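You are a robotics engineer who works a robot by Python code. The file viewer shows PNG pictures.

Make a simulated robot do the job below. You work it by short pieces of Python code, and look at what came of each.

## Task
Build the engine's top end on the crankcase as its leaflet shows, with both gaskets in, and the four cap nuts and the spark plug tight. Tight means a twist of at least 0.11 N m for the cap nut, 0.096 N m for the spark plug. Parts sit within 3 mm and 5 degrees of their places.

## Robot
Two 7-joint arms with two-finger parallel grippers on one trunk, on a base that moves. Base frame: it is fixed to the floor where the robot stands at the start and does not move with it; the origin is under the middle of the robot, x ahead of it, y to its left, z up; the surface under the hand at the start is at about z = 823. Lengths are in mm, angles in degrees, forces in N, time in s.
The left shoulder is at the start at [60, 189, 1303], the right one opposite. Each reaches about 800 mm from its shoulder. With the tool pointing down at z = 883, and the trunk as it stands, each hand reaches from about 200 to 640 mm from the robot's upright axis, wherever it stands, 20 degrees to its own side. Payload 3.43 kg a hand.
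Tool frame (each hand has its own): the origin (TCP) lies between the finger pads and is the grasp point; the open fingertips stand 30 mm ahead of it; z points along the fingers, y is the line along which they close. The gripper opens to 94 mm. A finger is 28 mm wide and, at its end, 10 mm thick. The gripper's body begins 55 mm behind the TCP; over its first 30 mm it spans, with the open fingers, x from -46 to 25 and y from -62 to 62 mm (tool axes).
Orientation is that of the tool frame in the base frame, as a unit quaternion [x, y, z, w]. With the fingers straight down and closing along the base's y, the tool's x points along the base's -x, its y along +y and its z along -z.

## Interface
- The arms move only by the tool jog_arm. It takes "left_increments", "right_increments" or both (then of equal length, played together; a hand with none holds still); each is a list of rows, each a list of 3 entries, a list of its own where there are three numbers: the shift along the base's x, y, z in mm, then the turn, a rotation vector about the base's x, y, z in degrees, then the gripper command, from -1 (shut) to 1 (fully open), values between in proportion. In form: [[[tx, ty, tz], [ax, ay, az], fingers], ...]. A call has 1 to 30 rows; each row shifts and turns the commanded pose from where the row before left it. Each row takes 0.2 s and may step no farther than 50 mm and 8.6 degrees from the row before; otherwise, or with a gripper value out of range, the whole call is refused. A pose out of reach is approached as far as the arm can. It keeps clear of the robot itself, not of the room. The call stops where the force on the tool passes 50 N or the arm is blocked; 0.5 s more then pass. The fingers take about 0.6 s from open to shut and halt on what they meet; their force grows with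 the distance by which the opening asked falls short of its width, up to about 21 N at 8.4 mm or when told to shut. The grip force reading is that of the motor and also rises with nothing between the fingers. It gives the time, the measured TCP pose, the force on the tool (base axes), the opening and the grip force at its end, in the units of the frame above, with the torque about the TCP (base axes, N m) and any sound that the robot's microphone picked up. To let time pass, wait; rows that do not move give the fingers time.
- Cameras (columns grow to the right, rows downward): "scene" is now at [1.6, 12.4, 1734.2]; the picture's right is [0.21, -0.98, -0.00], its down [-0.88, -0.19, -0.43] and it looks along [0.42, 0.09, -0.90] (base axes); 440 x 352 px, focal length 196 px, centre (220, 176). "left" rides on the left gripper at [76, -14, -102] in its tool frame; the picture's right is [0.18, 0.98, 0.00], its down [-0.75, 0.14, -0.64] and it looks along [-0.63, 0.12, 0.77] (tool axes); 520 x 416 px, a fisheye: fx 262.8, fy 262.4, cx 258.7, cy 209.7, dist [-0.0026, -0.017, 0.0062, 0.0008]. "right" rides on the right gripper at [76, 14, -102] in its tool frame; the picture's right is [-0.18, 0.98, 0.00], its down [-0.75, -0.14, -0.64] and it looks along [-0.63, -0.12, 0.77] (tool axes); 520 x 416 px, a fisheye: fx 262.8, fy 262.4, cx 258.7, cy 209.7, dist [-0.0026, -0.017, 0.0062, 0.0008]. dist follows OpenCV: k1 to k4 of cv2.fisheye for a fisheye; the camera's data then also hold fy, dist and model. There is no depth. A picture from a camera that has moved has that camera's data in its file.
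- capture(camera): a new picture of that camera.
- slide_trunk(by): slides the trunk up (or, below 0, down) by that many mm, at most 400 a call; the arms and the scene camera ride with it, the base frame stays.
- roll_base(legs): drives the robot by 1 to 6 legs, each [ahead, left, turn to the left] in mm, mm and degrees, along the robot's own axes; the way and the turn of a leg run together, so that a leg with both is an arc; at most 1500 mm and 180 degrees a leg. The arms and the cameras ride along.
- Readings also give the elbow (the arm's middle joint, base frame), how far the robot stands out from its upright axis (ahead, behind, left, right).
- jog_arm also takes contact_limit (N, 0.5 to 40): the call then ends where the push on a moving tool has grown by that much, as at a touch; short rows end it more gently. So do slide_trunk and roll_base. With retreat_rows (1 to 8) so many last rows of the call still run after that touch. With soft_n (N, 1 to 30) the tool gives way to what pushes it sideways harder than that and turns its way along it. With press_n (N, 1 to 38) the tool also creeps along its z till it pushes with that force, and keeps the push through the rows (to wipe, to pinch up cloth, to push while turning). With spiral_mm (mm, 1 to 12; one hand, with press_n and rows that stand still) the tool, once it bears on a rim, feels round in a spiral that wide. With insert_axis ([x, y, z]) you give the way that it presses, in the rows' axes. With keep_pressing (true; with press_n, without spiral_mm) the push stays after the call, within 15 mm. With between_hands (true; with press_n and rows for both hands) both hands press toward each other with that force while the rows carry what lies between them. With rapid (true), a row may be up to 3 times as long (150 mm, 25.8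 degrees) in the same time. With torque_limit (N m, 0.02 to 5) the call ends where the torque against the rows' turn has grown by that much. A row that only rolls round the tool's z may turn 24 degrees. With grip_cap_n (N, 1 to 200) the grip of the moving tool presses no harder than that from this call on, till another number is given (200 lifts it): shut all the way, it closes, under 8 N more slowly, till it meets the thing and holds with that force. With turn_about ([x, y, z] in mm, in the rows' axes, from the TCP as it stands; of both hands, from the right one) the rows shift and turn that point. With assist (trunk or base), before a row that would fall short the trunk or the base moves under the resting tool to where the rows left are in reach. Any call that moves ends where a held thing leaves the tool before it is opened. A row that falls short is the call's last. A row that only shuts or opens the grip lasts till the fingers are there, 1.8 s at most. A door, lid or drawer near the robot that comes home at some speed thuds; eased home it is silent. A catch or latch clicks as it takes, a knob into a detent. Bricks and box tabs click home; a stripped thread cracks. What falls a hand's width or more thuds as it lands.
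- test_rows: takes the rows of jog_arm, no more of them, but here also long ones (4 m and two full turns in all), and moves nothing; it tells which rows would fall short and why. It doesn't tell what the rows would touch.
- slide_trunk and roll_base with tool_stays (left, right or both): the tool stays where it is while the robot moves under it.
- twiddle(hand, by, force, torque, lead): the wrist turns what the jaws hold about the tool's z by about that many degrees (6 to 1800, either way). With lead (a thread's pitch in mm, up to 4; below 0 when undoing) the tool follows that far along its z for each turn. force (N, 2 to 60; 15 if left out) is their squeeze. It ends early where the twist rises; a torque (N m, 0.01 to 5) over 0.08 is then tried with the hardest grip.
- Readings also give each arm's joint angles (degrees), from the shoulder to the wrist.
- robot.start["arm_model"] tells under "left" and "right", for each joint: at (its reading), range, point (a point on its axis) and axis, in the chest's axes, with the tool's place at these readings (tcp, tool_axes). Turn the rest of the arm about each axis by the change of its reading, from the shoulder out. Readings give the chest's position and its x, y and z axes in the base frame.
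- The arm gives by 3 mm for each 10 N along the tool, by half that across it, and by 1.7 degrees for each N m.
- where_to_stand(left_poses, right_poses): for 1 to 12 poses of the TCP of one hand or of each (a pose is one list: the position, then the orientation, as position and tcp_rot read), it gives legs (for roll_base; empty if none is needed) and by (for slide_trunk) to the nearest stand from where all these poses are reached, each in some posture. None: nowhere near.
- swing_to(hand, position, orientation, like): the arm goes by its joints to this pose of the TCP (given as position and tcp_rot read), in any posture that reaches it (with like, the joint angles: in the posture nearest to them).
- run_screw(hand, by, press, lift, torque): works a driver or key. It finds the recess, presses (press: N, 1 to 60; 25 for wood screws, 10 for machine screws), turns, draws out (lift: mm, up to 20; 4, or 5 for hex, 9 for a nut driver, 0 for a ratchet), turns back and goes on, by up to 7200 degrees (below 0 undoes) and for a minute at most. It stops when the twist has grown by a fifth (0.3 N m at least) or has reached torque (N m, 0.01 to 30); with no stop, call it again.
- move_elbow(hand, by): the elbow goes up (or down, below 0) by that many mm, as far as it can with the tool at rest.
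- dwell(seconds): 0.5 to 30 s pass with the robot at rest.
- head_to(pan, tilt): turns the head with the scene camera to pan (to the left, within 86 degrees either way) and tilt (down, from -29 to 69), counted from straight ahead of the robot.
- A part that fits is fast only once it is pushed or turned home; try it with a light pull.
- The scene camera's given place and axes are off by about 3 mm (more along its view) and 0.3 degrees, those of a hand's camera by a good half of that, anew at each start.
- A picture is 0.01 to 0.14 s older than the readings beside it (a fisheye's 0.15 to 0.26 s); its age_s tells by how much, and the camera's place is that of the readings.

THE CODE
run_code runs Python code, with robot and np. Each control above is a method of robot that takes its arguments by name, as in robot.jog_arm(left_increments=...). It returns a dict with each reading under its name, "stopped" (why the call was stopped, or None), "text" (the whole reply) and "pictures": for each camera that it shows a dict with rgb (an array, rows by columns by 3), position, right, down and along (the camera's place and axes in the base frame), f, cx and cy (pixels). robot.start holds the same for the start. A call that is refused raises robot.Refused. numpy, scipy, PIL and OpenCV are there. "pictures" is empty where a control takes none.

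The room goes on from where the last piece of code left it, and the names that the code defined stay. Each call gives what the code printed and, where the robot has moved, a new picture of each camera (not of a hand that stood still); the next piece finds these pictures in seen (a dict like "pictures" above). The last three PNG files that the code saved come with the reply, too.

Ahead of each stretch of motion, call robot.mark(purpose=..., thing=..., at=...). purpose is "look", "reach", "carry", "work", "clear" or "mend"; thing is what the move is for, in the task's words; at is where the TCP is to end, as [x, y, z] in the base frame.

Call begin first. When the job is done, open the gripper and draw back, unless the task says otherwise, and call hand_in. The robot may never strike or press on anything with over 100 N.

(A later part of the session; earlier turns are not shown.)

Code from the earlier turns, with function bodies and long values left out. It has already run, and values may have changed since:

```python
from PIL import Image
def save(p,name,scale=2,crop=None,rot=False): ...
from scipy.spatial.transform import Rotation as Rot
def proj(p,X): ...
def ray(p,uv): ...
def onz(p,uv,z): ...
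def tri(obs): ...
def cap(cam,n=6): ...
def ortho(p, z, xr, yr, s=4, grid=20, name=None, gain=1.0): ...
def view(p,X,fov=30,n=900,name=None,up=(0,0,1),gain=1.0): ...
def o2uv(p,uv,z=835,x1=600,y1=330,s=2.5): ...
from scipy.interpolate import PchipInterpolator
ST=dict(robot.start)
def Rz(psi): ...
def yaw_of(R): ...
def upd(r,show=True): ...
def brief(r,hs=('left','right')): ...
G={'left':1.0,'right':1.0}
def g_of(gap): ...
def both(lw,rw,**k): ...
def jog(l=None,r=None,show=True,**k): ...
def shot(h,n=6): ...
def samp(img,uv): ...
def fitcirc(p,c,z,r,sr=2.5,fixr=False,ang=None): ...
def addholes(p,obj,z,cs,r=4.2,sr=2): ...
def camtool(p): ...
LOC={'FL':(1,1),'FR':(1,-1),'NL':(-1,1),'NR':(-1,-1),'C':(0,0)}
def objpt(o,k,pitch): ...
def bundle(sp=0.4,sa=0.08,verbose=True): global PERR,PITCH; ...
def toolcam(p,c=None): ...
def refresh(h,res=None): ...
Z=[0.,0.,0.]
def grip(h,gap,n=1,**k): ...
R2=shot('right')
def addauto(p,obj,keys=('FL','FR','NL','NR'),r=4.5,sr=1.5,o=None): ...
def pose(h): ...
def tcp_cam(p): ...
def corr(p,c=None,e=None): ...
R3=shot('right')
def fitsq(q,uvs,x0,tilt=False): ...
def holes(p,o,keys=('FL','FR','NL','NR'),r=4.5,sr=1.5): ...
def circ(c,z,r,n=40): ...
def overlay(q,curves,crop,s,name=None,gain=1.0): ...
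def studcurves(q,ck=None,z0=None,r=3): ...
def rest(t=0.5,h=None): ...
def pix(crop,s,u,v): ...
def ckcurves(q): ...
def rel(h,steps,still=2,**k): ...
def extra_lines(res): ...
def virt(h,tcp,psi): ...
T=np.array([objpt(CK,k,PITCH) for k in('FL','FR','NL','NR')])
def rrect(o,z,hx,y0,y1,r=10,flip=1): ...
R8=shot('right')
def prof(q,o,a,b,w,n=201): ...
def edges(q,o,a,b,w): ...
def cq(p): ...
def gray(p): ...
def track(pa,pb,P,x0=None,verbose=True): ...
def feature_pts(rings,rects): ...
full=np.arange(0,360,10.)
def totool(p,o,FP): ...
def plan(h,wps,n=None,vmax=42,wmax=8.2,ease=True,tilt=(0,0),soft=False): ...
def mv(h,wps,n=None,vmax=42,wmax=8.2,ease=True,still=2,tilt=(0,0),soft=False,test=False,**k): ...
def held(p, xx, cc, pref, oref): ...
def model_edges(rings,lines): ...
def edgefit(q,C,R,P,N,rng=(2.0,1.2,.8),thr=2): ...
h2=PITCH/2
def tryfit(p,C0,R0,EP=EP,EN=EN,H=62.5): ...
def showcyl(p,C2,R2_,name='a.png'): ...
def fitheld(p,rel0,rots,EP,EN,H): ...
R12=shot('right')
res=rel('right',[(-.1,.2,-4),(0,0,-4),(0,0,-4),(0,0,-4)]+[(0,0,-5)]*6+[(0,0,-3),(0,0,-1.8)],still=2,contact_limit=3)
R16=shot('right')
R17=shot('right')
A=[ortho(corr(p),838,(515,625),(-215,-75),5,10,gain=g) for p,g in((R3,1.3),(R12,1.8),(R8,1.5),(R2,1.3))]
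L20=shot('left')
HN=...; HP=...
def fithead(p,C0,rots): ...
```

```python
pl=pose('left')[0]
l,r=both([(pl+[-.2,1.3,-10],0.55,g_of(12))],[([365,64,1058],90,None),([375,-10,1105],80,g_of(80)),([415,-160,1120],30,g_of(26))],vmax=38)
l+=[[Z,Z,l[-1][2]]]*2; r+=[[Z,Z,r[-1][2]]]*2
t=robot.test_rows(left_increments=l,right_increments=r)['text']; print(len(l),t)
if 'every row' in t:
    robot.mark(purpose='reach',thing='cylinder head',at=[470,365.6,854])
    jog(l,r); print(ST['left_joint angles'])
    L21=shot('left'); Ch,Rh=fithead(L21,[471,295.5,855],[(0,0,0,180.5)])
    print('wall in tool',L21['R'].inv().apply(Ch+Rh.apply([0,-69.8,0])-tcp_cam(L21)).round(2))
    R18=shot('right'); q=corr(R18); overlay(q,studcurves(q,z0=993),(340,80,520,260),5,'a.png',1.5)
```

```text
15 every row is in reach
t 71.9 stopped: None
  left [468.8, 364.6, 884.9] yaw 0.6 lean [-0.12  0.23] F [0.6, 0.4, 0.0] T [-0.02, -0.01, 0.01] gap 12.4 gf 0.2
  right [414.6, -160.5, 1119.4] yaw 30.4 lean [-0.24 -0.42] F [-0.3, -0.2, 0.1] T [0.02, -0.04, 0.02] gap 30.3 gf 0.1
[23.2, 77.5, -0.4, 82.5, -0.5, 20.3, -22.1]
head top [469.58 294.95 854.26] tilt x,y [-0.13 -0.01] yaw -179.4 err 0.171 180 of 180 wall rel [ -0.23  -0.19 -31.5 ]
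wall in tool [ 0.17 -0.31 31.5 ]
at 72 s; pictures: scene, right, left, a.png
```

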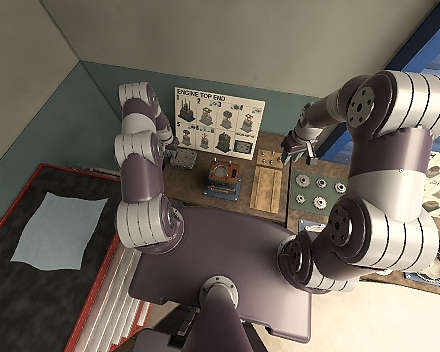

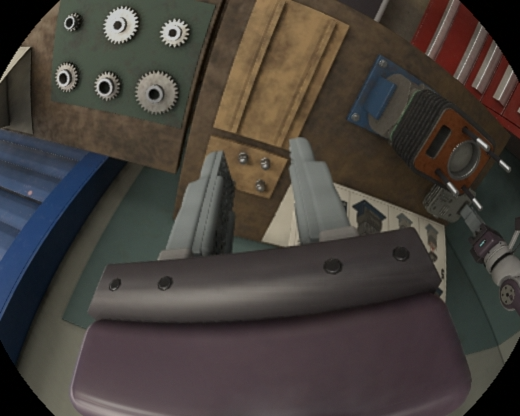

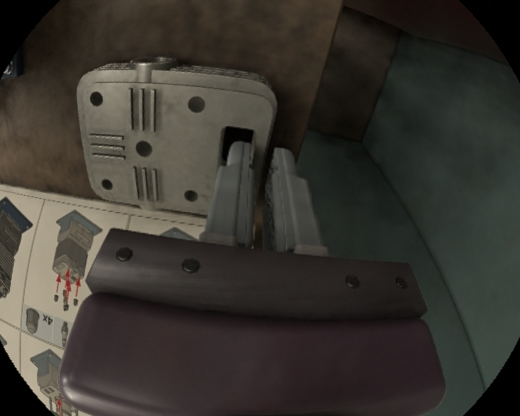

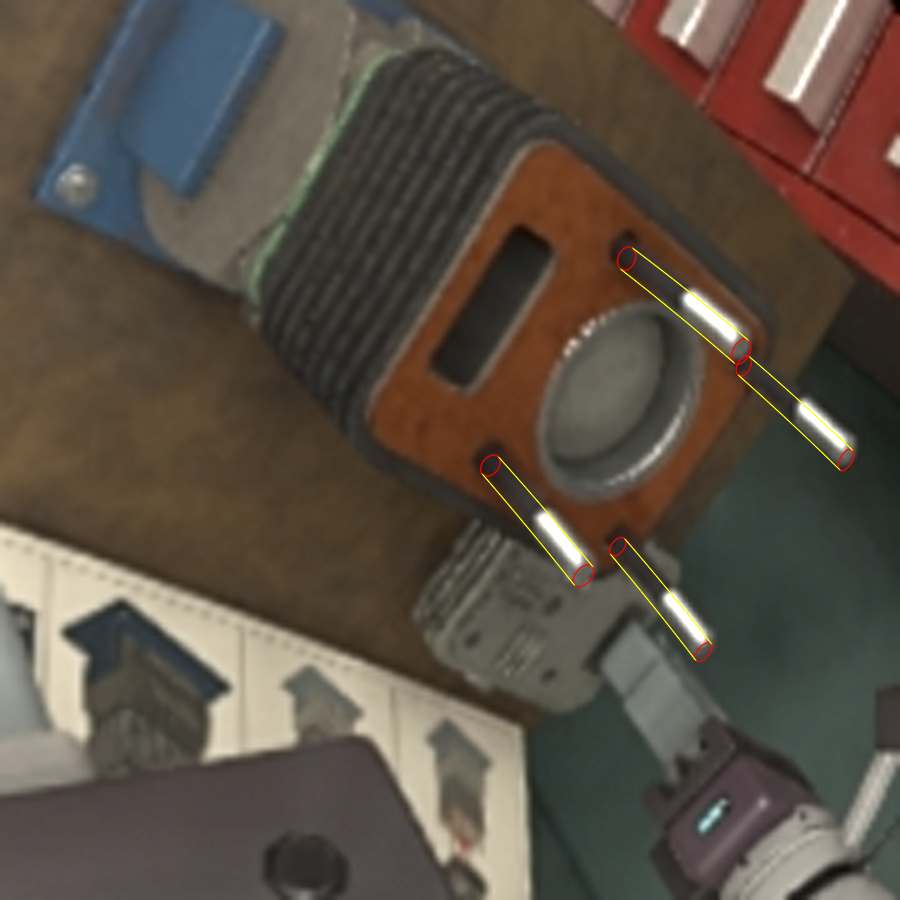

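```python
res=rel('left',[(0,-.3,-3),(0,0,-4)]+[(0,0,-5)]*4+[(0,0,-3.5),(0,0,-2)],still=1,contact_limit=3)
if not res['stopped']:
    grip('left',None,n=2,grip_cap_n=200)
    L22=shot('left'); Ch,Rh=fithead(L22,Ch,[(0,0,0,180.5)])
    robot.mark(purpose='carry',thing='cylinder head',at=[469,364.5,864])
    rel('left',[(0,0,1.5),(0,0,3),(0,0,3.5),(0,0,2)],still=3)
    L23=shot('left'); Ch2,Rh2=fithead(L23,Ch+[0,0,6],[(0,0,0,180.5),(-2,2,0,180.5),(-5,4,0,180.5)])
    save(L23,'a.png',3,(20,20,380,280))
```

```text
t 74.1 stopped: stopped in row 8 (left hand): the force on the tool changed by as much as was asked; the commanded pose now lies on the row's line, as far along as the tool got
  left [469.8, 365.5, 854.8] yaw 0.6 lean [-0.12  0.23] F [0.7, 2.0, -1.7] T [0.01, -0.03, -0.03] gap 12.7 gf 0.6
   cam-tcp [469.55 364.97 858.11] meanF None
   >> stopped in row 8 (left hand): the force on the tool changed by as much as was asked; the commanded pose now lies on the row's line, as far along as the tool got
at 74 s; pictures: scene, right, left
```

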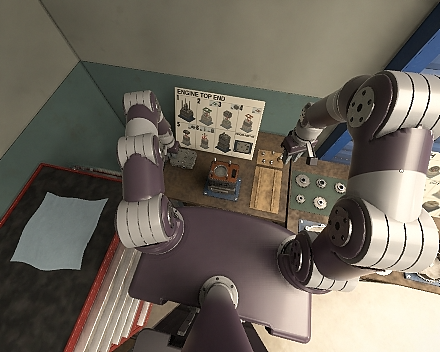

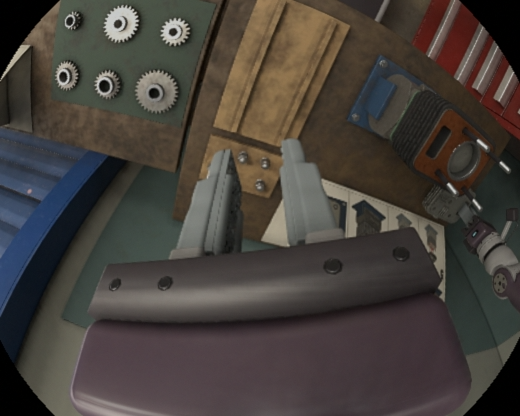

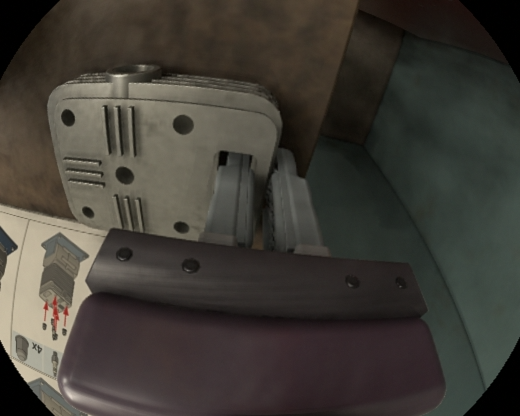

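```python
rest(.5,'left')
L22=shot('left'); Ch,Rh=fithead(L22,Ch,[(0,0,0,180.5)]); print('wall in tool',L22['R'].inv().apply(Ch+Rh.apply([0,-69.8,0])-tcp_cam(L22)).round(2))
save(L22,'a.png',6,(180,110,340,260))
```

```text
t 74.6 stopped: None
  left [469.9, 365.4, 855.0] yaw 0.6 lean [-0.12  0.23] F [0.2, 1.3, -1.0] T [-0.04, -0.02, 0.0] gap 12.8 gf 0.9
   cam-tcp [469.65 364.87 858.31] meanF [-0.46, 1.67, -0.36]
head top [470.22 295.54 854.47] tilt x,y [-0.04  0.1 ] yaw -179.49 err 0.188 180 of 180 wall rel [-0.17  0.2  -2.22]
wall in tool [0.17 0.19 2.22]
at 75 s; pictures: scene, a.png
```

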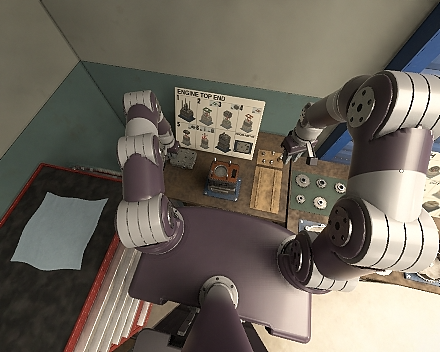

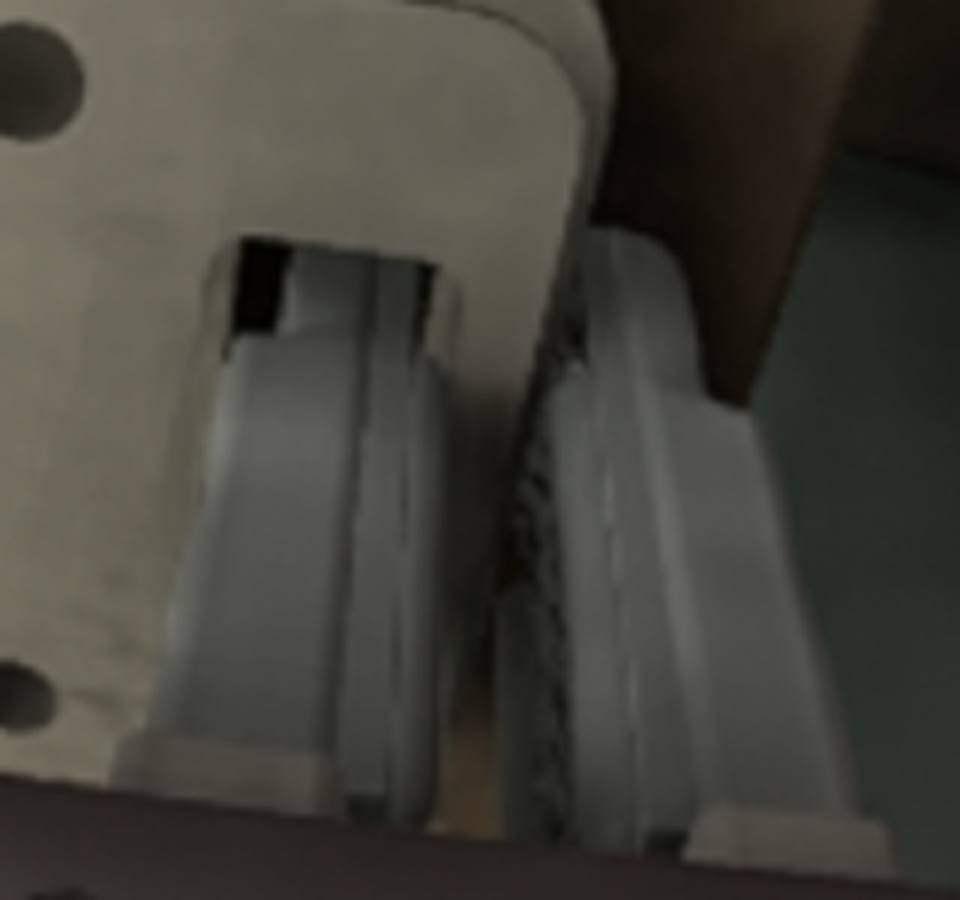

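```python
rel('left',[(0,.3,2.6)],still=0)
grip('left',None,n=2,grip_cap_n=200)
L22=shot('left'); Ch,Rh=fithead(L22,Ch,[(0,0,0,180.5)]); print('wall in tool',L22['R'].inv().apply(Ch+Rh.apply([0,-69.8,0])-tcp_cam(L22)).round(2))
robot.mark(purpose='carry',thing='cylinder head',at=[469.5,365.5,869])
rel('left',[(0,0,1.5),(0,0,3),(0,0,3.5),(0,0,3),(0,0,1.5)],still=3)
L23=shot('left'); Ch2,Rh2=fithead(L23,Ch+[0,0,8],[(0,0,0,180.5),(-2,2,0,180.5),(-5,4,0,180.5),(-7,6,0,180.5)])
save(L23,'a.png',3,(20,20,380,280))
```

```text
t 75.0 stopped: None
  left [469.9, 364.8, 859.9] yaw 0.6 lean [-0.12  0.23] F [-0.1, 0.2, 0.0] T [-0.02, 0.0, 0.01] gap 12.3 gf 0.1
   cam-tcp [469.15 365.77 859.71] meanF None
t 75.8 stopped: None
  left [469.9, 364.6, 859.8] yaw 0.6 lean [-0.11 -0.  ] F [-0.9, 2.8, -0.3] T [0.06, -0.28, 0.06] gap 8.0 gf 21.0
head top [469.73 295.59 854.41] tilt x,y [-0.01 -0.  ] yaw -179.34 err 0.18 180 of 180 wall rel [-0.7   0.41 -5.28]
wall in tool [0.68 0.41 5.28]
t 78.1 stopped: None
  left [468.6, 365.9, 871.3] yaw 0.3 lean [-0.    0.23] F [-0.3, 0.1, -7.7] T [0.53, 0.0, 0.03] gap 8.0 gf 21.2
   cam-tcp [469.41 365.16 871.96] meanF [0.06, 0.1, -8.46]
head top [469.05 296.17 865.56] tilt x,y [ 0.57 -0.14] yaw -179.57 err 0.171 180 of 180 wall rel [-0.48  0.43 -5.38]
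at 78 s; pictures: scene, left, a.png
```

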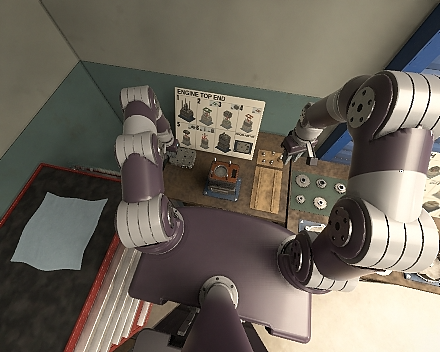

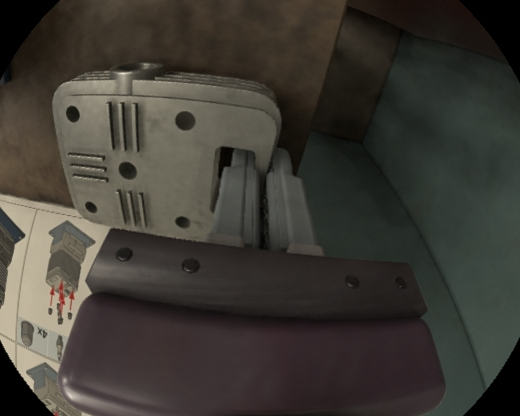

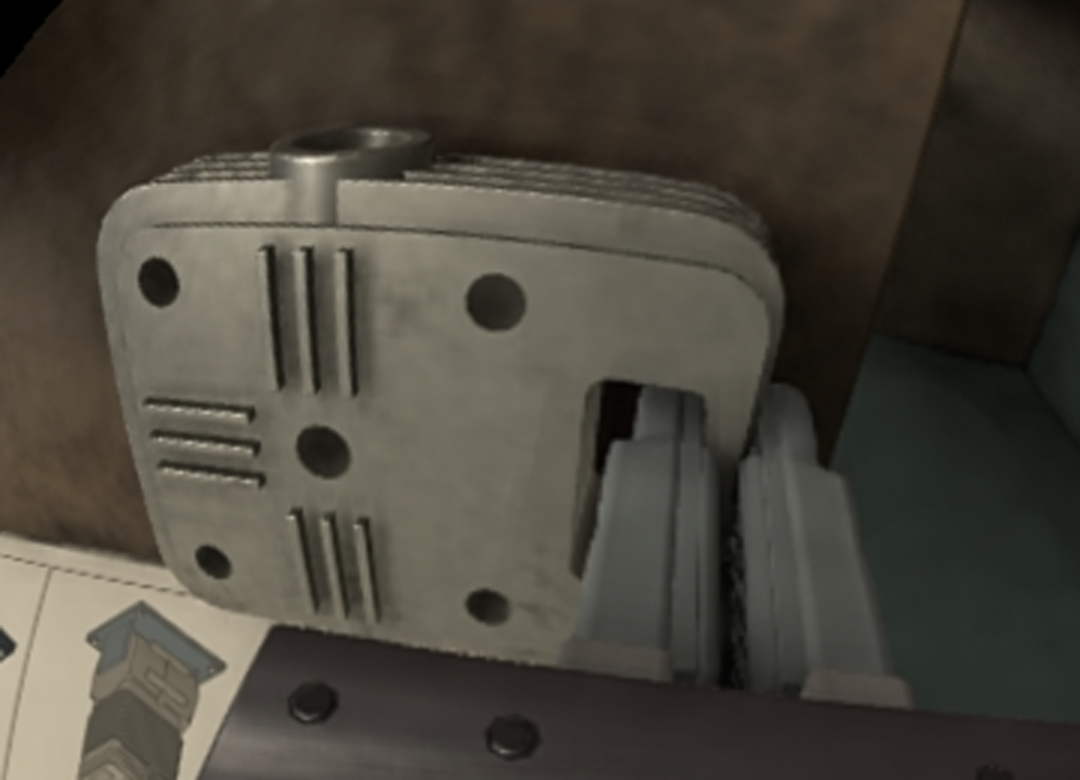

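```python
def rows_from(h,poses,g):
    p,R=pose(h); rows=[]
    for P,Rn in poses:
        rows.append([list(map(float,P-p)),list(map(float,np.degrees((Rn*R.inv()).as_rotvec()))),g]); p,R=P,Rn
    return rows
def prof_t(m,up=5,dn=4):
    w=np.ones(m); w[:up]=np.linspace(0,1,up+2)[1:-1]; w[-dn:]=np.linspace(1,0,dn+2)[1:-1]; return np.cumsum(w)/w.sum()
p0,R0_=pose('left'); y0=yaw_of(R0_); off=np.array([0,69.8,0.])
c0=p0-Rot.from_euler('z',y0,degrees=True).apply(off); c1=np.array([400,225,1096.])
poses=[]
for t in prof_t(28):
    psi=y0+(-150-y0)*t; c=c0+(c1-c0)*np.array([t**1.3,t**1.8,t])
    poses.append((c+Rot.from_euler('z',psi,degrees=True).apply(off),Rz(psi)))
rows=rows_from('left',poses,-1.)+[[Z,Z,-1.]]*2
print(max(np.linalg.norm(r[0]) for r in rows),max(np.linalg.norm(r[1]) for r in rows))
t=robot.test_rows(left_increments=rows)['text']; print(t)
if 'every row' in t:
    robot.mark(purpose='carry',thing='cylinder head',at=[365,17,1088])
    res=jog(rows,None,show=False); brief(res,('left',)); print(res.get('left_mean force'),ST['left_joint angles']); extra_lines(res)
    L24=shot('left'); Ch3,Rh3=fithead(L24,tcp_cam(L24)-Rot.from_euler('z',yaw_of(L24['R']),degrees=True).apply(off)+[0,0,-6],[(0,0,0,30),(-2,-1.5,-1,30),(-5,-3,-2,30)])
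    print('wall in tool',L24['R'].inv().apply(Ch3+Rh3.apply([0,-69.8,0])-tcp_cam(L24)).round(2))
```

```text
16.90618552238744 6.397607330667748
every row is in reach
t 84.7 stopped: None
  left [436.0, 161.2, 1095.1] yaw -150.1 lean [ 0.12 -0.44] F [-0.1, 0.8, -8.3] T [-0.45, -0.24, 0.03] gap 8.0 gf 21.5
[0.07, 0.25, -8.4] [-3.9, 35.5, 3.8, 113.9, 0.9, 26.5, -147.0]
head top [ 401.07  222.82 1088.89] tilt x,y [-0.84 -0.07] yaw 29.94 err 0.137 180 of 180 wall rel [ 0.4   0.05 -5.46]
wall in tool [0.38 0.12 5.46]
at 85 s; pictures: scene, left
```

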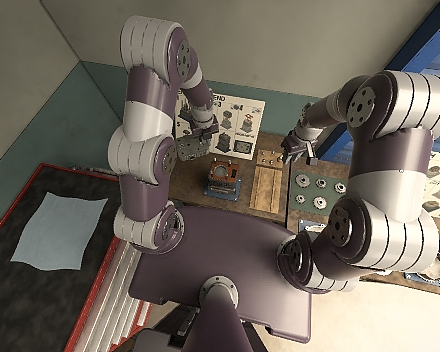

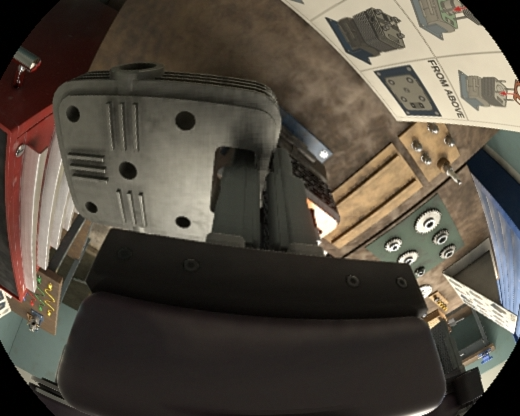

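```python
p0,R0_=pose('left'); Rin=R0_.inv()*Rh3; cin=R0_.inv().apply(Ch3-p0)
Ct=np.array([365.0,87.0,1082.]); dR=(Rot.from_euler('z',0,degrees=True)*Rh3.inv()).as_rotvec()
poses=[]
for t in prof_t(13,3,4):
    Rn=Rot.from_rotvec(dR*t)*Rh3*Rin.inv(); c=Ch3+(Ct-Ch3)*np.array([t,t,t**2]); poses.append((c-Rn.apply(cin),Rn))
rows=rows_from('left',poses,-1.)+[[Z,Z,-1.]]*2
t=robot.test_rows(left_increments=rows)['text']; print(t,poses[-1][0])
if 'every row' in t:
    res=jog(rows,None,show=False); brief(res,('left',)); print(res.get('left_mean force'),ST['left_joint angles']); extra_lines(res)
    L25=shot('left'); Ch4,Rh4=fithead(L25,tcp_cam(L25)+L25['R'].apply(cin),[(0,0,0,0),(-2,-1.5,0,0)])
    q=corr(L25)
    def headcv(C,R): return [(R.apply(rrect([0,0,0,0],0,41,-72.4,41))+C,(255,0,255))]+[(R.apply(circ(np.array(LOC[k])*h2,-33.5,4.5))+C,(0,255,0)) for k in('FL','FR','NL','NR')]
    overlay(q,studcurves(q,z0=993)+headcv(Ch4,Rh4)+[(rrect([364.3,87,0,0],993,41,-72.4,41),(0,255,255))],(30,10,330,260),4,'a.png',1.6)
    R19=shot('right'); q=corr(R19); overlay(q,studcurves(q,z0=993)+headcv(Ch4,Rh4),(380,80,520,260),6,'b.png',1.5)
```

```text
every row is in reach [ 364.59445314   17.2856835  1087.46328317]
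t 88.5 stopped: None
  left [364.5, 19.3, 1087.4] yaw 180.0 lean [0.34 0.69] F [0.8, 0.0, -8.5] T [-0.49, 0.03, 0.02] gap 8.0 gf 21.1
[0.02, -0.02, -8.79] [-29.8, 32.5, 7.1, 118.4, -1.9, 22.1, -148.4]
head top [ 365.11   88.99 1082.96] tilt x,y [ 0.53 -0.09] yaw -0.01 err 0.166 180 of 180 wall rel [ 0.34  0.08 -5.33]
at 89 s; pictures: scene, left, a.png, b.png
```

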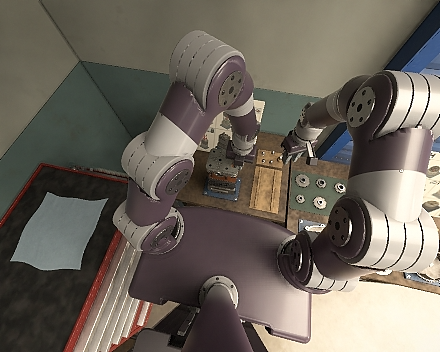

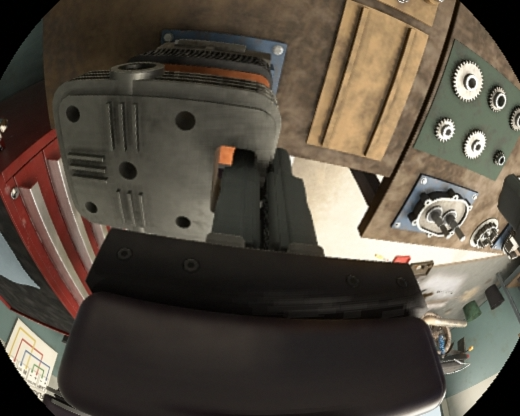

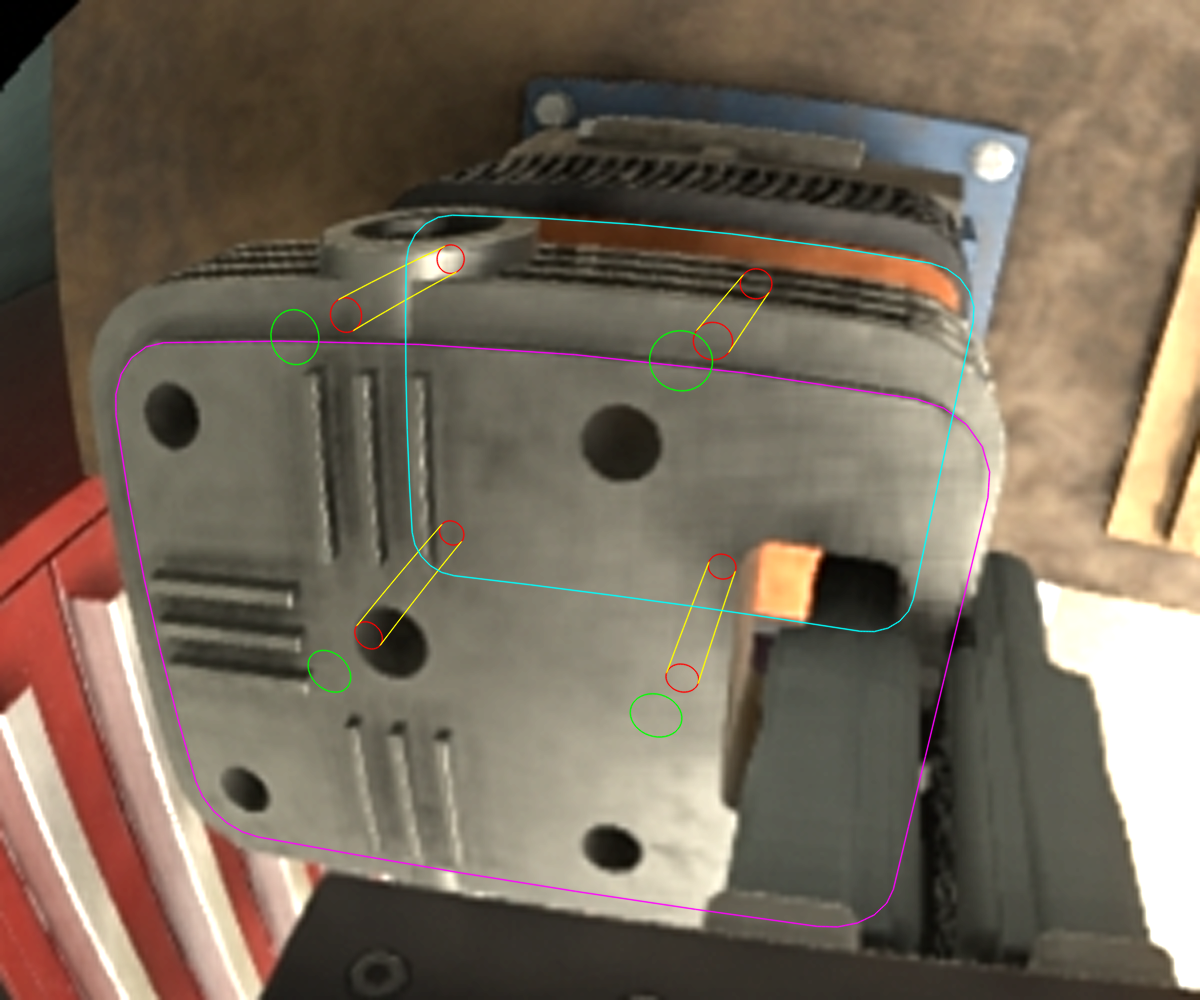

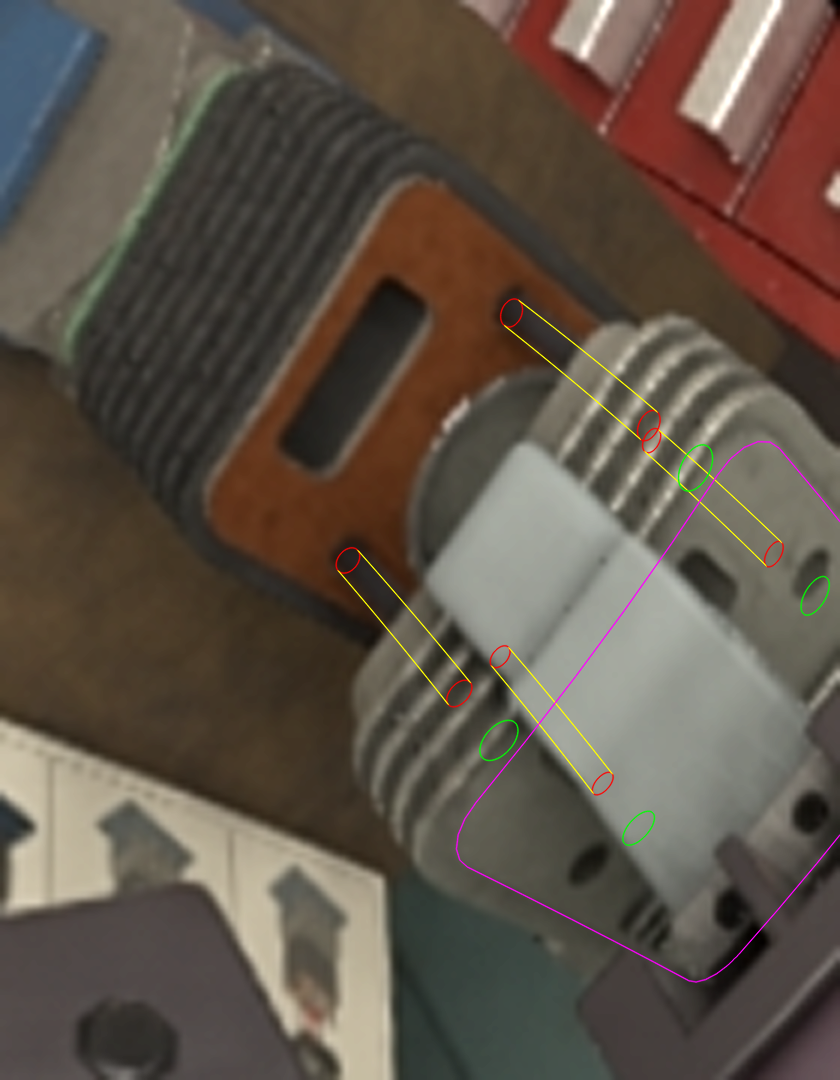

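```python
robot.mark(purpose='carry',thing='cylinder head',at=[364,17.7,1031])
rows=[[[-.3,-.7,-1.],[-.2,0,0],-1.],[[-.3,-.7,-2.5],[-.2,0,0],-1.]]+[[[0,0,-3.],Z,-1.]]*4+[[[0,0,-4.],Z,-1.]]+[[[0,0,-5.],Z,-1.]]*6+[[[0,0,-4.],Z,-1.],[[0,0,-3.],Z,-1.],[[0,0,-1.7],Z,-1.]]+[[Z,Z,-1.]]*2
res=jog(rows,None,show=False,contact_limit=14); brief(res,('left',)); print(res.get('left_mean force')); extra_lines(res)
if res['stopped']: rest(.5,'left')
L26=shot('left'); Ch5,Rh5=fithead(L26,tcp_cam(L26)+L26['R'].apply(cin),[(0,0,0,0),(1,1,0,0)])
q=corr(L26); overlay(q,studcurves(q,z0=1026)+headcv(Ch5,Rh5)[:1],(30,10,330,260),4,'a.png',1.6)
R20=shot('right'); save(R20,'b.png',6,(380,80,520,260))
```

```text
t 92.3 stopped: None
  left [364.6, 18.3, 1032.1] yaw 180.0 lean [0.34 0.69] F [0.5, 0.7, -1.1] T [-0.51, 0.06, -0.01] gap 8.0 gf 21.0
[0.36, 0.62, -0.87]
head top [ 364.8    88.43 1027.54] tilt x,y [0.75 0.42] yaw -0.18 err 0.168 138 of 180 wall rel [ 0.01  0.22 -5.37]
at 92 s; pictures: scene, left, a.png, b.png
```

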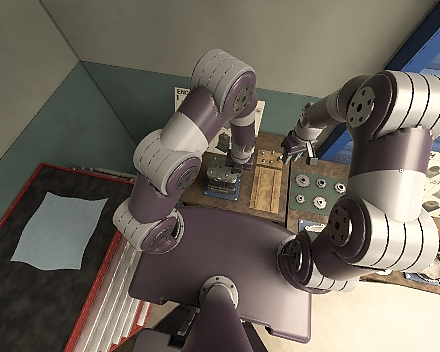

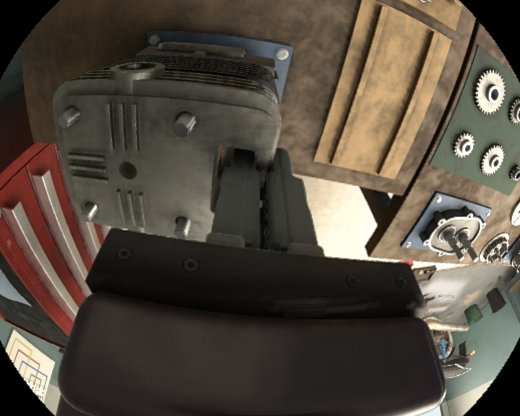

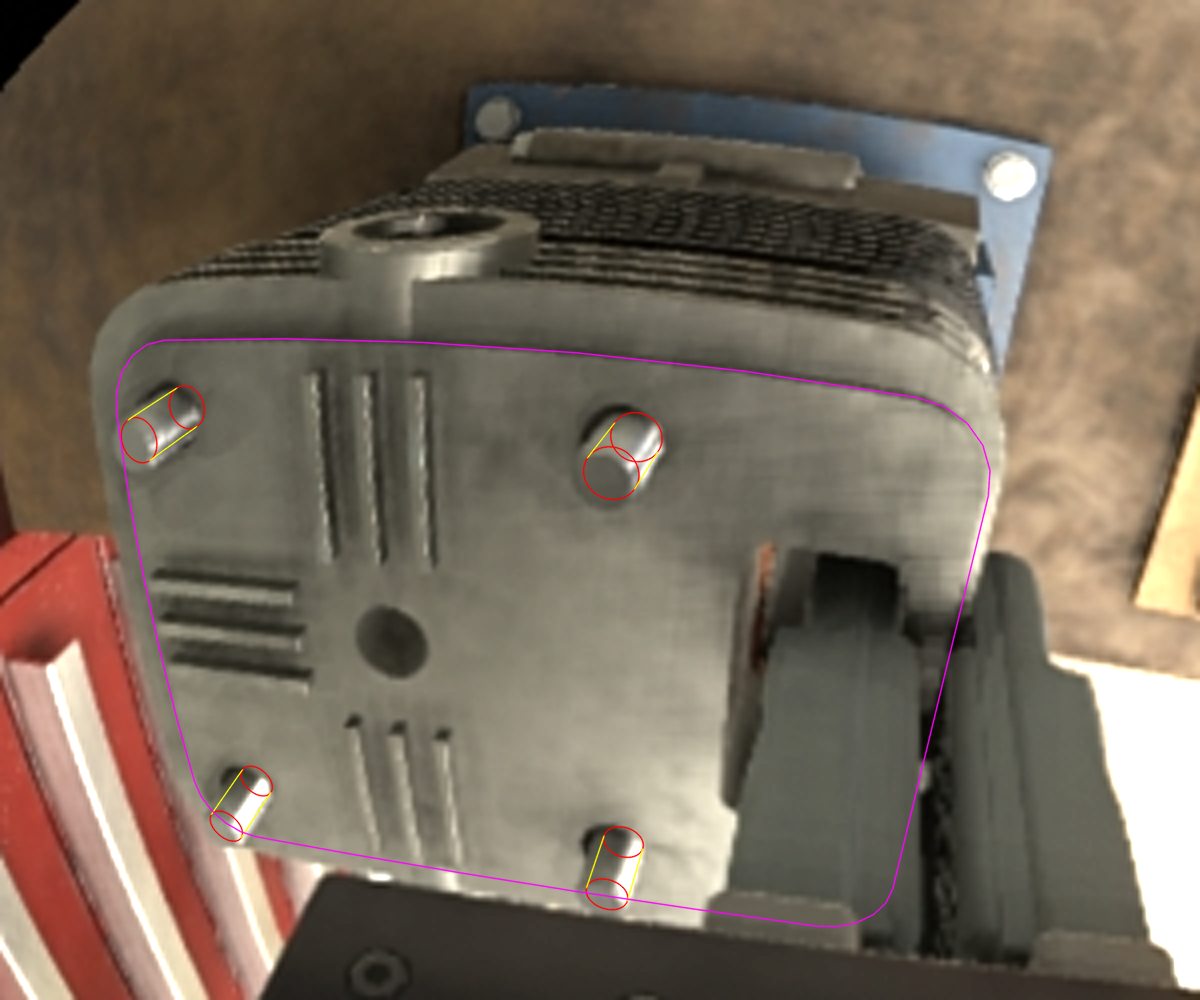

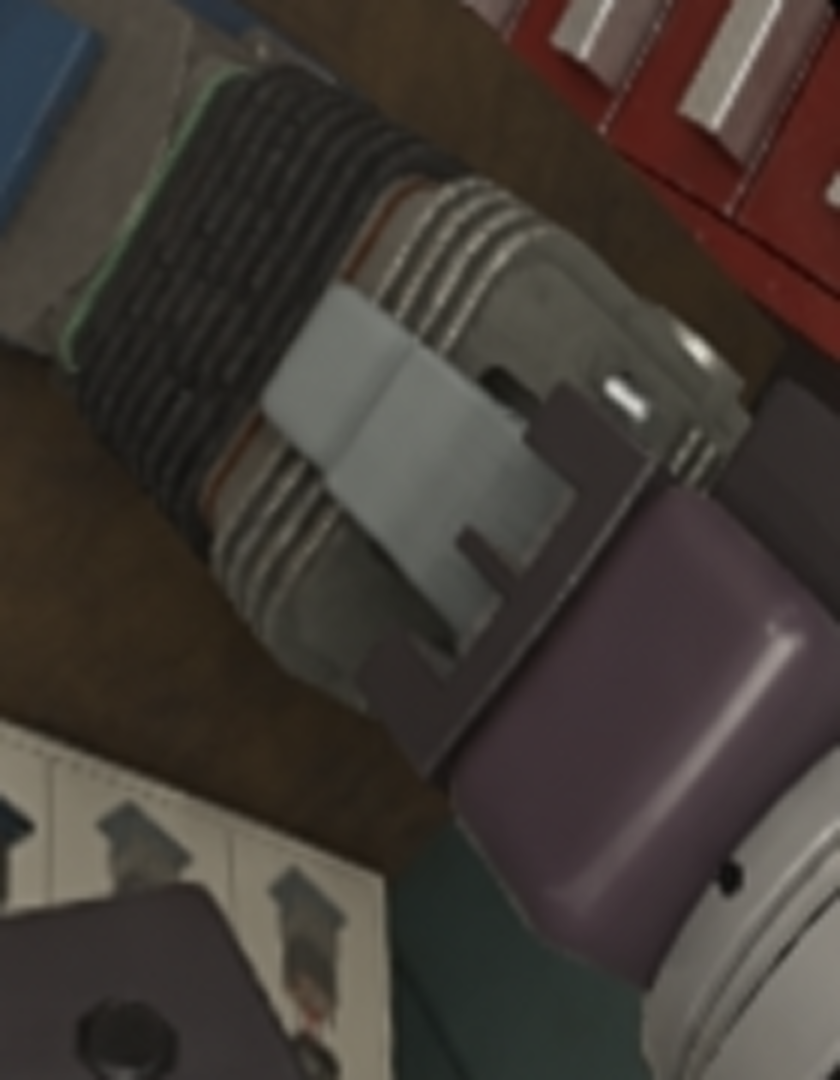

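```python
rows=[[[0,-.6,-.3],[-.5,0,0],-1.],[Z,Z,g_of(13)],[Z,Z,g_of(13)]]
robot.mark(purpose='clear',thing='cylinder head',at=[400,320,1130])
res=jog(rows,None,show=False); brief(res,('left',))
# nuts from earlier still pictures
def o3(p,uv): return proj(corr(p),[625-uv[1]/5,-75-uv[0]/5,838])
N={'A base':[(R12,(137,452)),(R8,(164,440))],'B base':[(R3,(365,413)),(R12,(320,443)),(R8,(362,425))],'C base':[(R3,(153,215)),(R8,(137,215))],'D base':[(R3,(385,140)),(R8,(380,130))],
'B dome':[(R3,(325,347)),(R12,(358,348)),(R8,(362,362))],'plug base':[(R3,(555,295)),(R12,(517,325)),(R8,(560,300))]}
for k,v in N.items(): X,e=tri([(corr(p),o3(p,uv)) for p,uv in v]); print(k,X.round(1),e)
for tcp,psi in(([400,320,1130],-35),([410,320,1120],-30),([400,320,1110],-25)): print(tcp,psi,proj(virt('left',tcp,psi),T).round(0).tolist())
```

```text
t 93.2 stopped: None
  left [362.7, 18.2, 1029.4] yaw 180.0 lean [0.34 0.23] F [-0.3, -0.7, 0.1] T [-0.01, 0.0, 0.02] gap 13.0 gf 0.0
A base [ 545.  -105.9  827.5] [array([-1.2,  1. ]), array([0.6, 0.7])]
B base [ 547.4 -145.3  829. ] [array([ 1.5, -2.6]), array([0.2, 2. ]), array([1.4, 1. ])]
C base [ 585.9 -102.2  833.8] [array([ 0.6, -0.1]), array([-0.1,  0.3])]
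D base [ 600.8 -150.9  835.3] [array([-0.5,  0. ]), array([ 0.1, -0.1])]
B dome [ 548.7 -144.9  844.2] [array([ 0.4, -2.3]), array([0.4, 1.8]), array([1.3, 0.4])]
plug base [ 571.7 -186.1  830. ] [array([ 1.2, -2.8]), array([0.4, 1.4]), array([1.2, 0.6])]
[400, 320, 1130] -35 [[92.0, 205.0], [66.0, 221.0], [57.0, 164.0], [35.0, 186.0]]
[410, 320, 1120] -30 [[73.0, 192.0], [46.0, 207.0], [41.0, 146.0], [17.0, 168.0]]
[400, 320, 1110] -25 [[65.0, 192.0], [36.0, 204.0], [34.0, 143.0], [8.0, 162.0]]
at 93 s; pictures: scene, left
```

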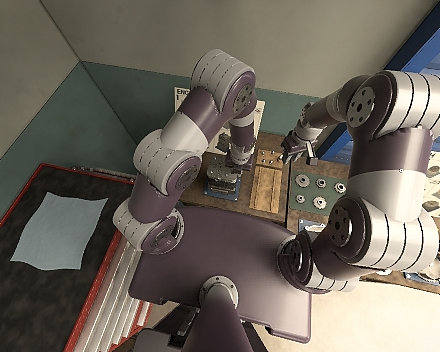

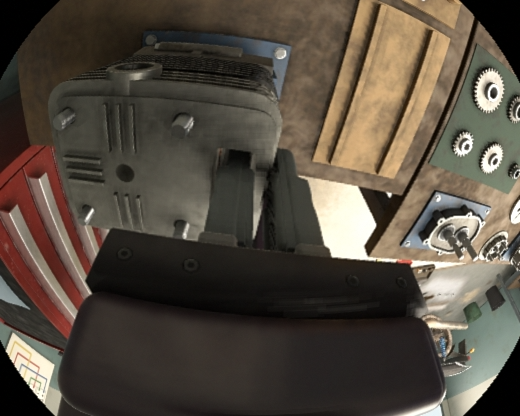

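```python
YH={'left':-180.,'right':30.}   # rough unwrapped yaw of each hand
_yaw=yaw_of
def uyaw(h):
    y=_yaw(pose(h)[1]); J=ST[h+'_joint angles']
    ref=(J[0]+J[6]+J[4]) if h=='left' else -(J[0]+J[6]+J[4])
    return y+360*round((ref-y)/360)
def plan(h,wps,n=None,vmax=42,wmax=8.2,ease=True,tilt=(0,0),soft=False):
    p0,R0=pose(h); y0=uyaw(h); tilt0=(R0*Rz(y0).inv()).as_rotvec(); tilt1=np.radians([tilt[0],tilt[1],0])
    K=[np.r_[p0,y0,G[h]]]
    for p,y,g in wps: K.append(np.r_[p,K[-1][3] if y is None else y,K[-1][4] if g is None else g])
    K=np.array(K); seg=np.maximum(np.maximum(np.linalg.norm(np.diff(K[:,:3],axis=0),axis=1)/vmax,np.abs(np.diff(K[:,3]))/wmax),1e-3)
    s=np.r_[0,np.cumsum(seg)]; f=PchipInterpolator(s/s[-1],K)
    m=n or max(1,int(np.ceil(s[-1])))
    while True:
        t=np.linspace(0,1,m+1)
        if ease and m>2:
            w=np.ones(m); w[0]=.5; w[-1]=.35
            if m>4: w[-2]=.75
            if soft and m>7: w[:4]=[.2,.45,.7,.9]; w[-4:]=[.9,.7,.45,.2]
            t=np.r_[0,np.cumsum(w)]/w.sum()
        Q=f(t); Rs=[Rot.from_rotvec(tilt0*(1-tt)+tilt1*tt)*Rz(q[3]) for q,tt in zip(Q,t)]
        rows=[[list(map(float,Q[i+1,:3]-Q[i,:3])),list(map(float,np.degrees((Rs[i+1]*Rs[i].inv()).as_rotvec()))),float(np.clip(Q[i+1,4],-1,1))] for i in range(m)]
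        if max(np.linalg.norm(r[0]) for r in rows)<=min(49.5,vmax*1.17) and max(np.linalg.norm(r[1]) for r in rows)<=8.55: return rows
        m+=1
pl=pose('left')[0]; yl=uyaw('left'); print(pl,yl,uyaw('right'))
l,r=both([(pl+[0,0,38],yl,None),(pl+[0,4,60],yl+4,None),([382,150,1115],-120,g_of(50)),([405,320,1125],-32,1)],[([500,-125,990],30,None),([545,-106,890],30,g_of(26))],vmax=30)
l+=[[Z,Z,l[-1][2]]]*2; r+=[[Z,Z,r[-1][2]]]*2
t=robot.test_rows(left_increments=l,right_increments=r)['text']; print(len(l),t)
if 'every row' in t:
    robot.mark(purpose='reach',thing='cap nut',at=[545,-106,890])
    jog(l,r)
    R21=shot('right'); L27=shot('left')
    ortho(corr(R21),829,(515,635),(-215,-75),7,10,'a.png',gain=1.2)
    q=corr(L27); overlay(q,studcurves(q,z0=1026),(0,110,150,260),7,'b.png',1.5)
```

```text
[ 363.50676401   18.65450934 1029.54532931] -180.00068755279187 30.379045892190295
24 every row is in reach
t 98.7 stopped: None
  left [404.6, 318.6, 1124.9] yaw -31.9 lean [-0.24  0.42] F [0.9, 0.4, 0.4] T [-0.01, 0.01, -0.03] gap 94.1 gf 0.1
  right [546.2, -104.2, 888.1] yaw 29.8 lean [-0.14  0.08] F [0.0, 0.1, -0.9] T [0.02, -0.03, -0.01] gap 26.5 gf 0.1
at 99 s; pictures: scene, right, left, a.png, b.png
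```

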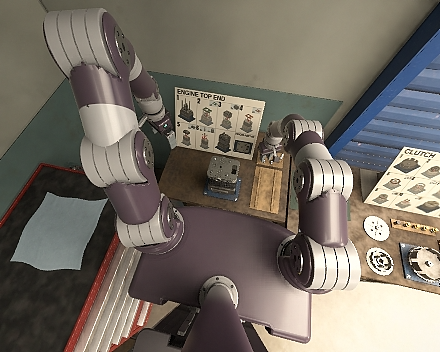

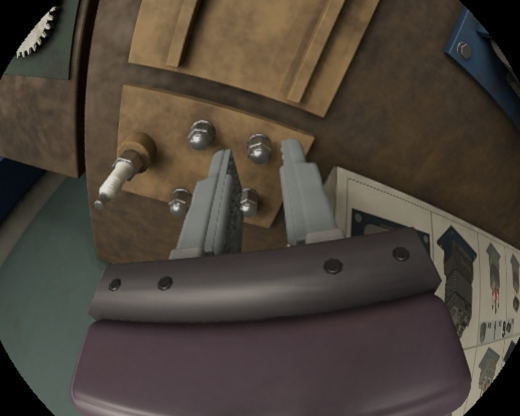

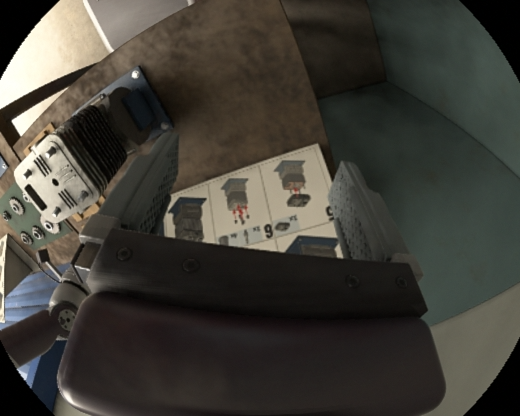

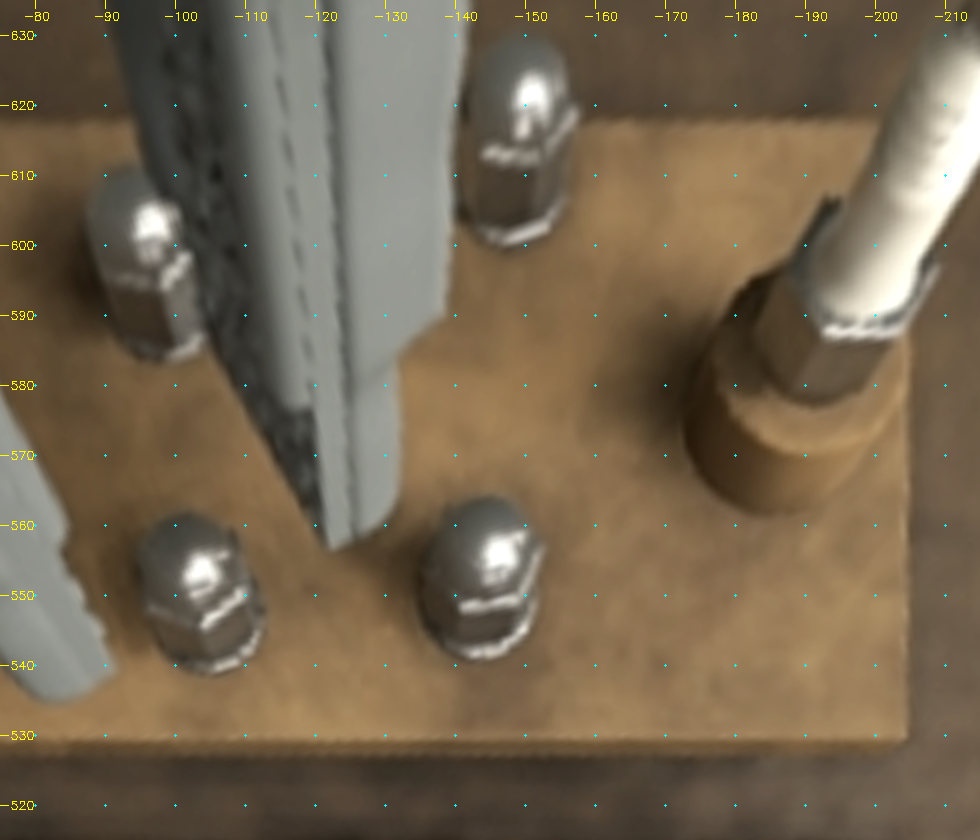

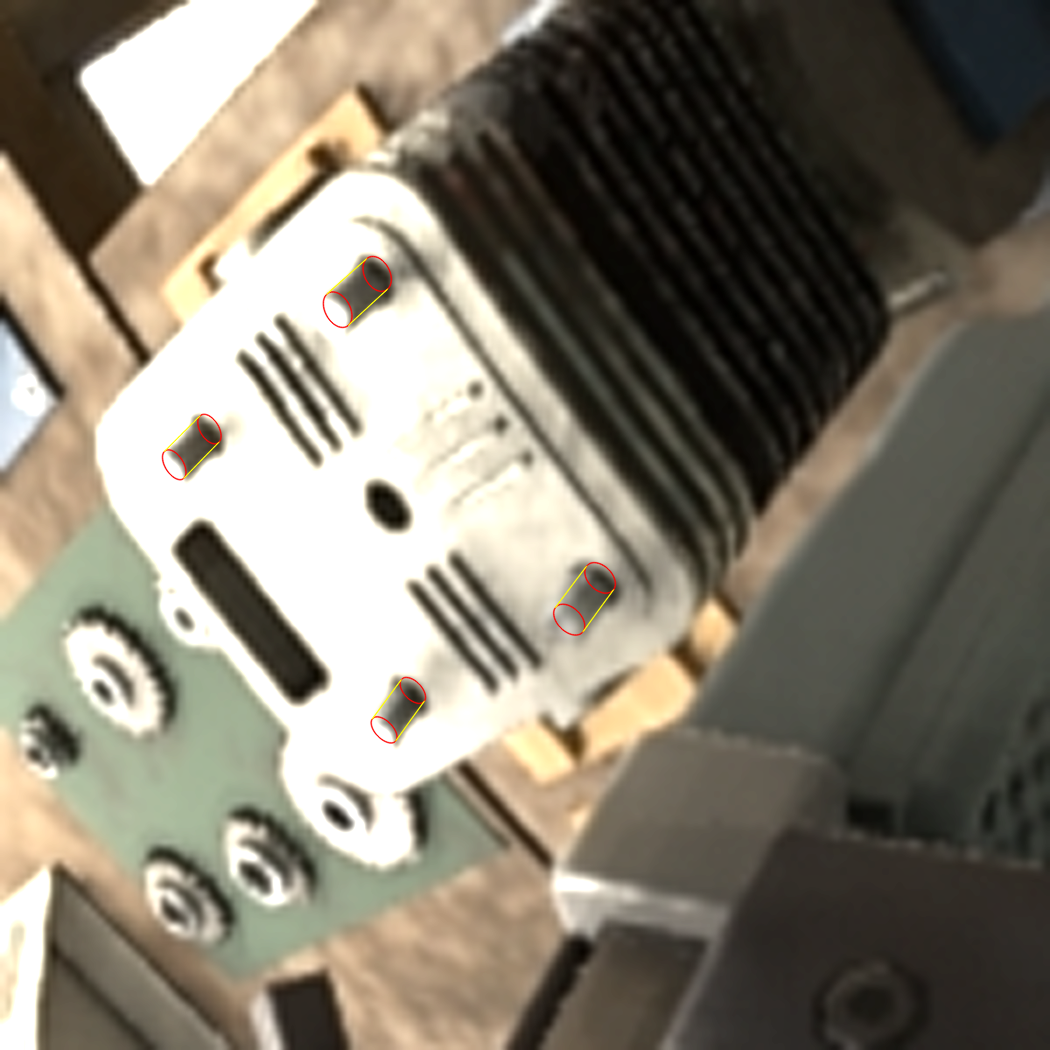

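```python
def o4(uv): return proj(corr(R21),[635-uv[1]/7,-75-uv[0]/7,829])
X,e=tri([(corr(R21),o4((908,739))),(cq(R3),o3(R3,(655,506))),(corr(R12),o3(R12,(606,542)))]); print('board corner',X.round(1),e)
def nutcurves(q,c,yaw,z0,af=13,hh=12,H=20,rf=8,rd=6.2,R=None):
    c=np.array([c[0],c[1],z0]); R=R or Rot.identity(); out=[]
    a=np.radians(yaw+30+60*np.arange(7)); hx=np.c_[np.cos(a),np.sin(a),0*a]*af/np.sqrt(3)
    out.append((R.apply(hx+[0,0,hh])+c,(255,0,0)))
    out.append((R.apply(circ([0,0],0,rf))+c,(0,255,255)))
    dc=R.apply([0,0,H-rd])+c; d=dc-q['position']; d/=np.linalg.norm(d); u=np.cross(d,[0,0,1]); u/=np.linalg.norm(u); v=np.cross(d,u); t=np.linspace(0,2*np.pi,40)[:,None]
    out.append((dc+rd*(np.cos(t)*u+np.sin(t)*v),(0,255,0)))
    return out
def patch(q,X,curves,half=22,s=10,gain=1.3):
    u=np.round(proj(q,X)).astype(int); crop=np.array([u[0]-half,u[1]-half,u[0]+half,u[1]+half]); pad=dict(q); pad['rgb']=np.pad(q['rgb'],((60,60),(60,60),(0,0))); pad['cx']=q['cx']+60; pad['cy']=q['cy']+60
    return overlay(pad,curves,crop+60,s,None,gain)
BZ=X[2]
NUT={'A':[545.5,-104.7,0],'B':[547.5,-143.5,0],'C':[589,-100,0],'D':[605.5,-148,0]}
rowsI=[]
for p in(R21,R3,R12):
    q=cq(p); rowsI.append(np.hstack([patch(q,[n[0],n[1],BZ+10],nutcurves(q,n,n[2],BZ),20,9) if p is R21 or (p is R3 and k!='A') or (p is R12 and k in'AB') else np.zeros((360,360,3),np.uint8) for k,n in NUT.items()]))
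Image.fromarray(np.vstack(rowsI)).save('a.png')
```

```text
board corner [ 530.2 -206.2  826.4] [array([-0.3, -0.3]), array([ 1.8, -1.6]), array([ 1.5, -0.3])]
at 99 s; pictures: a.png
```

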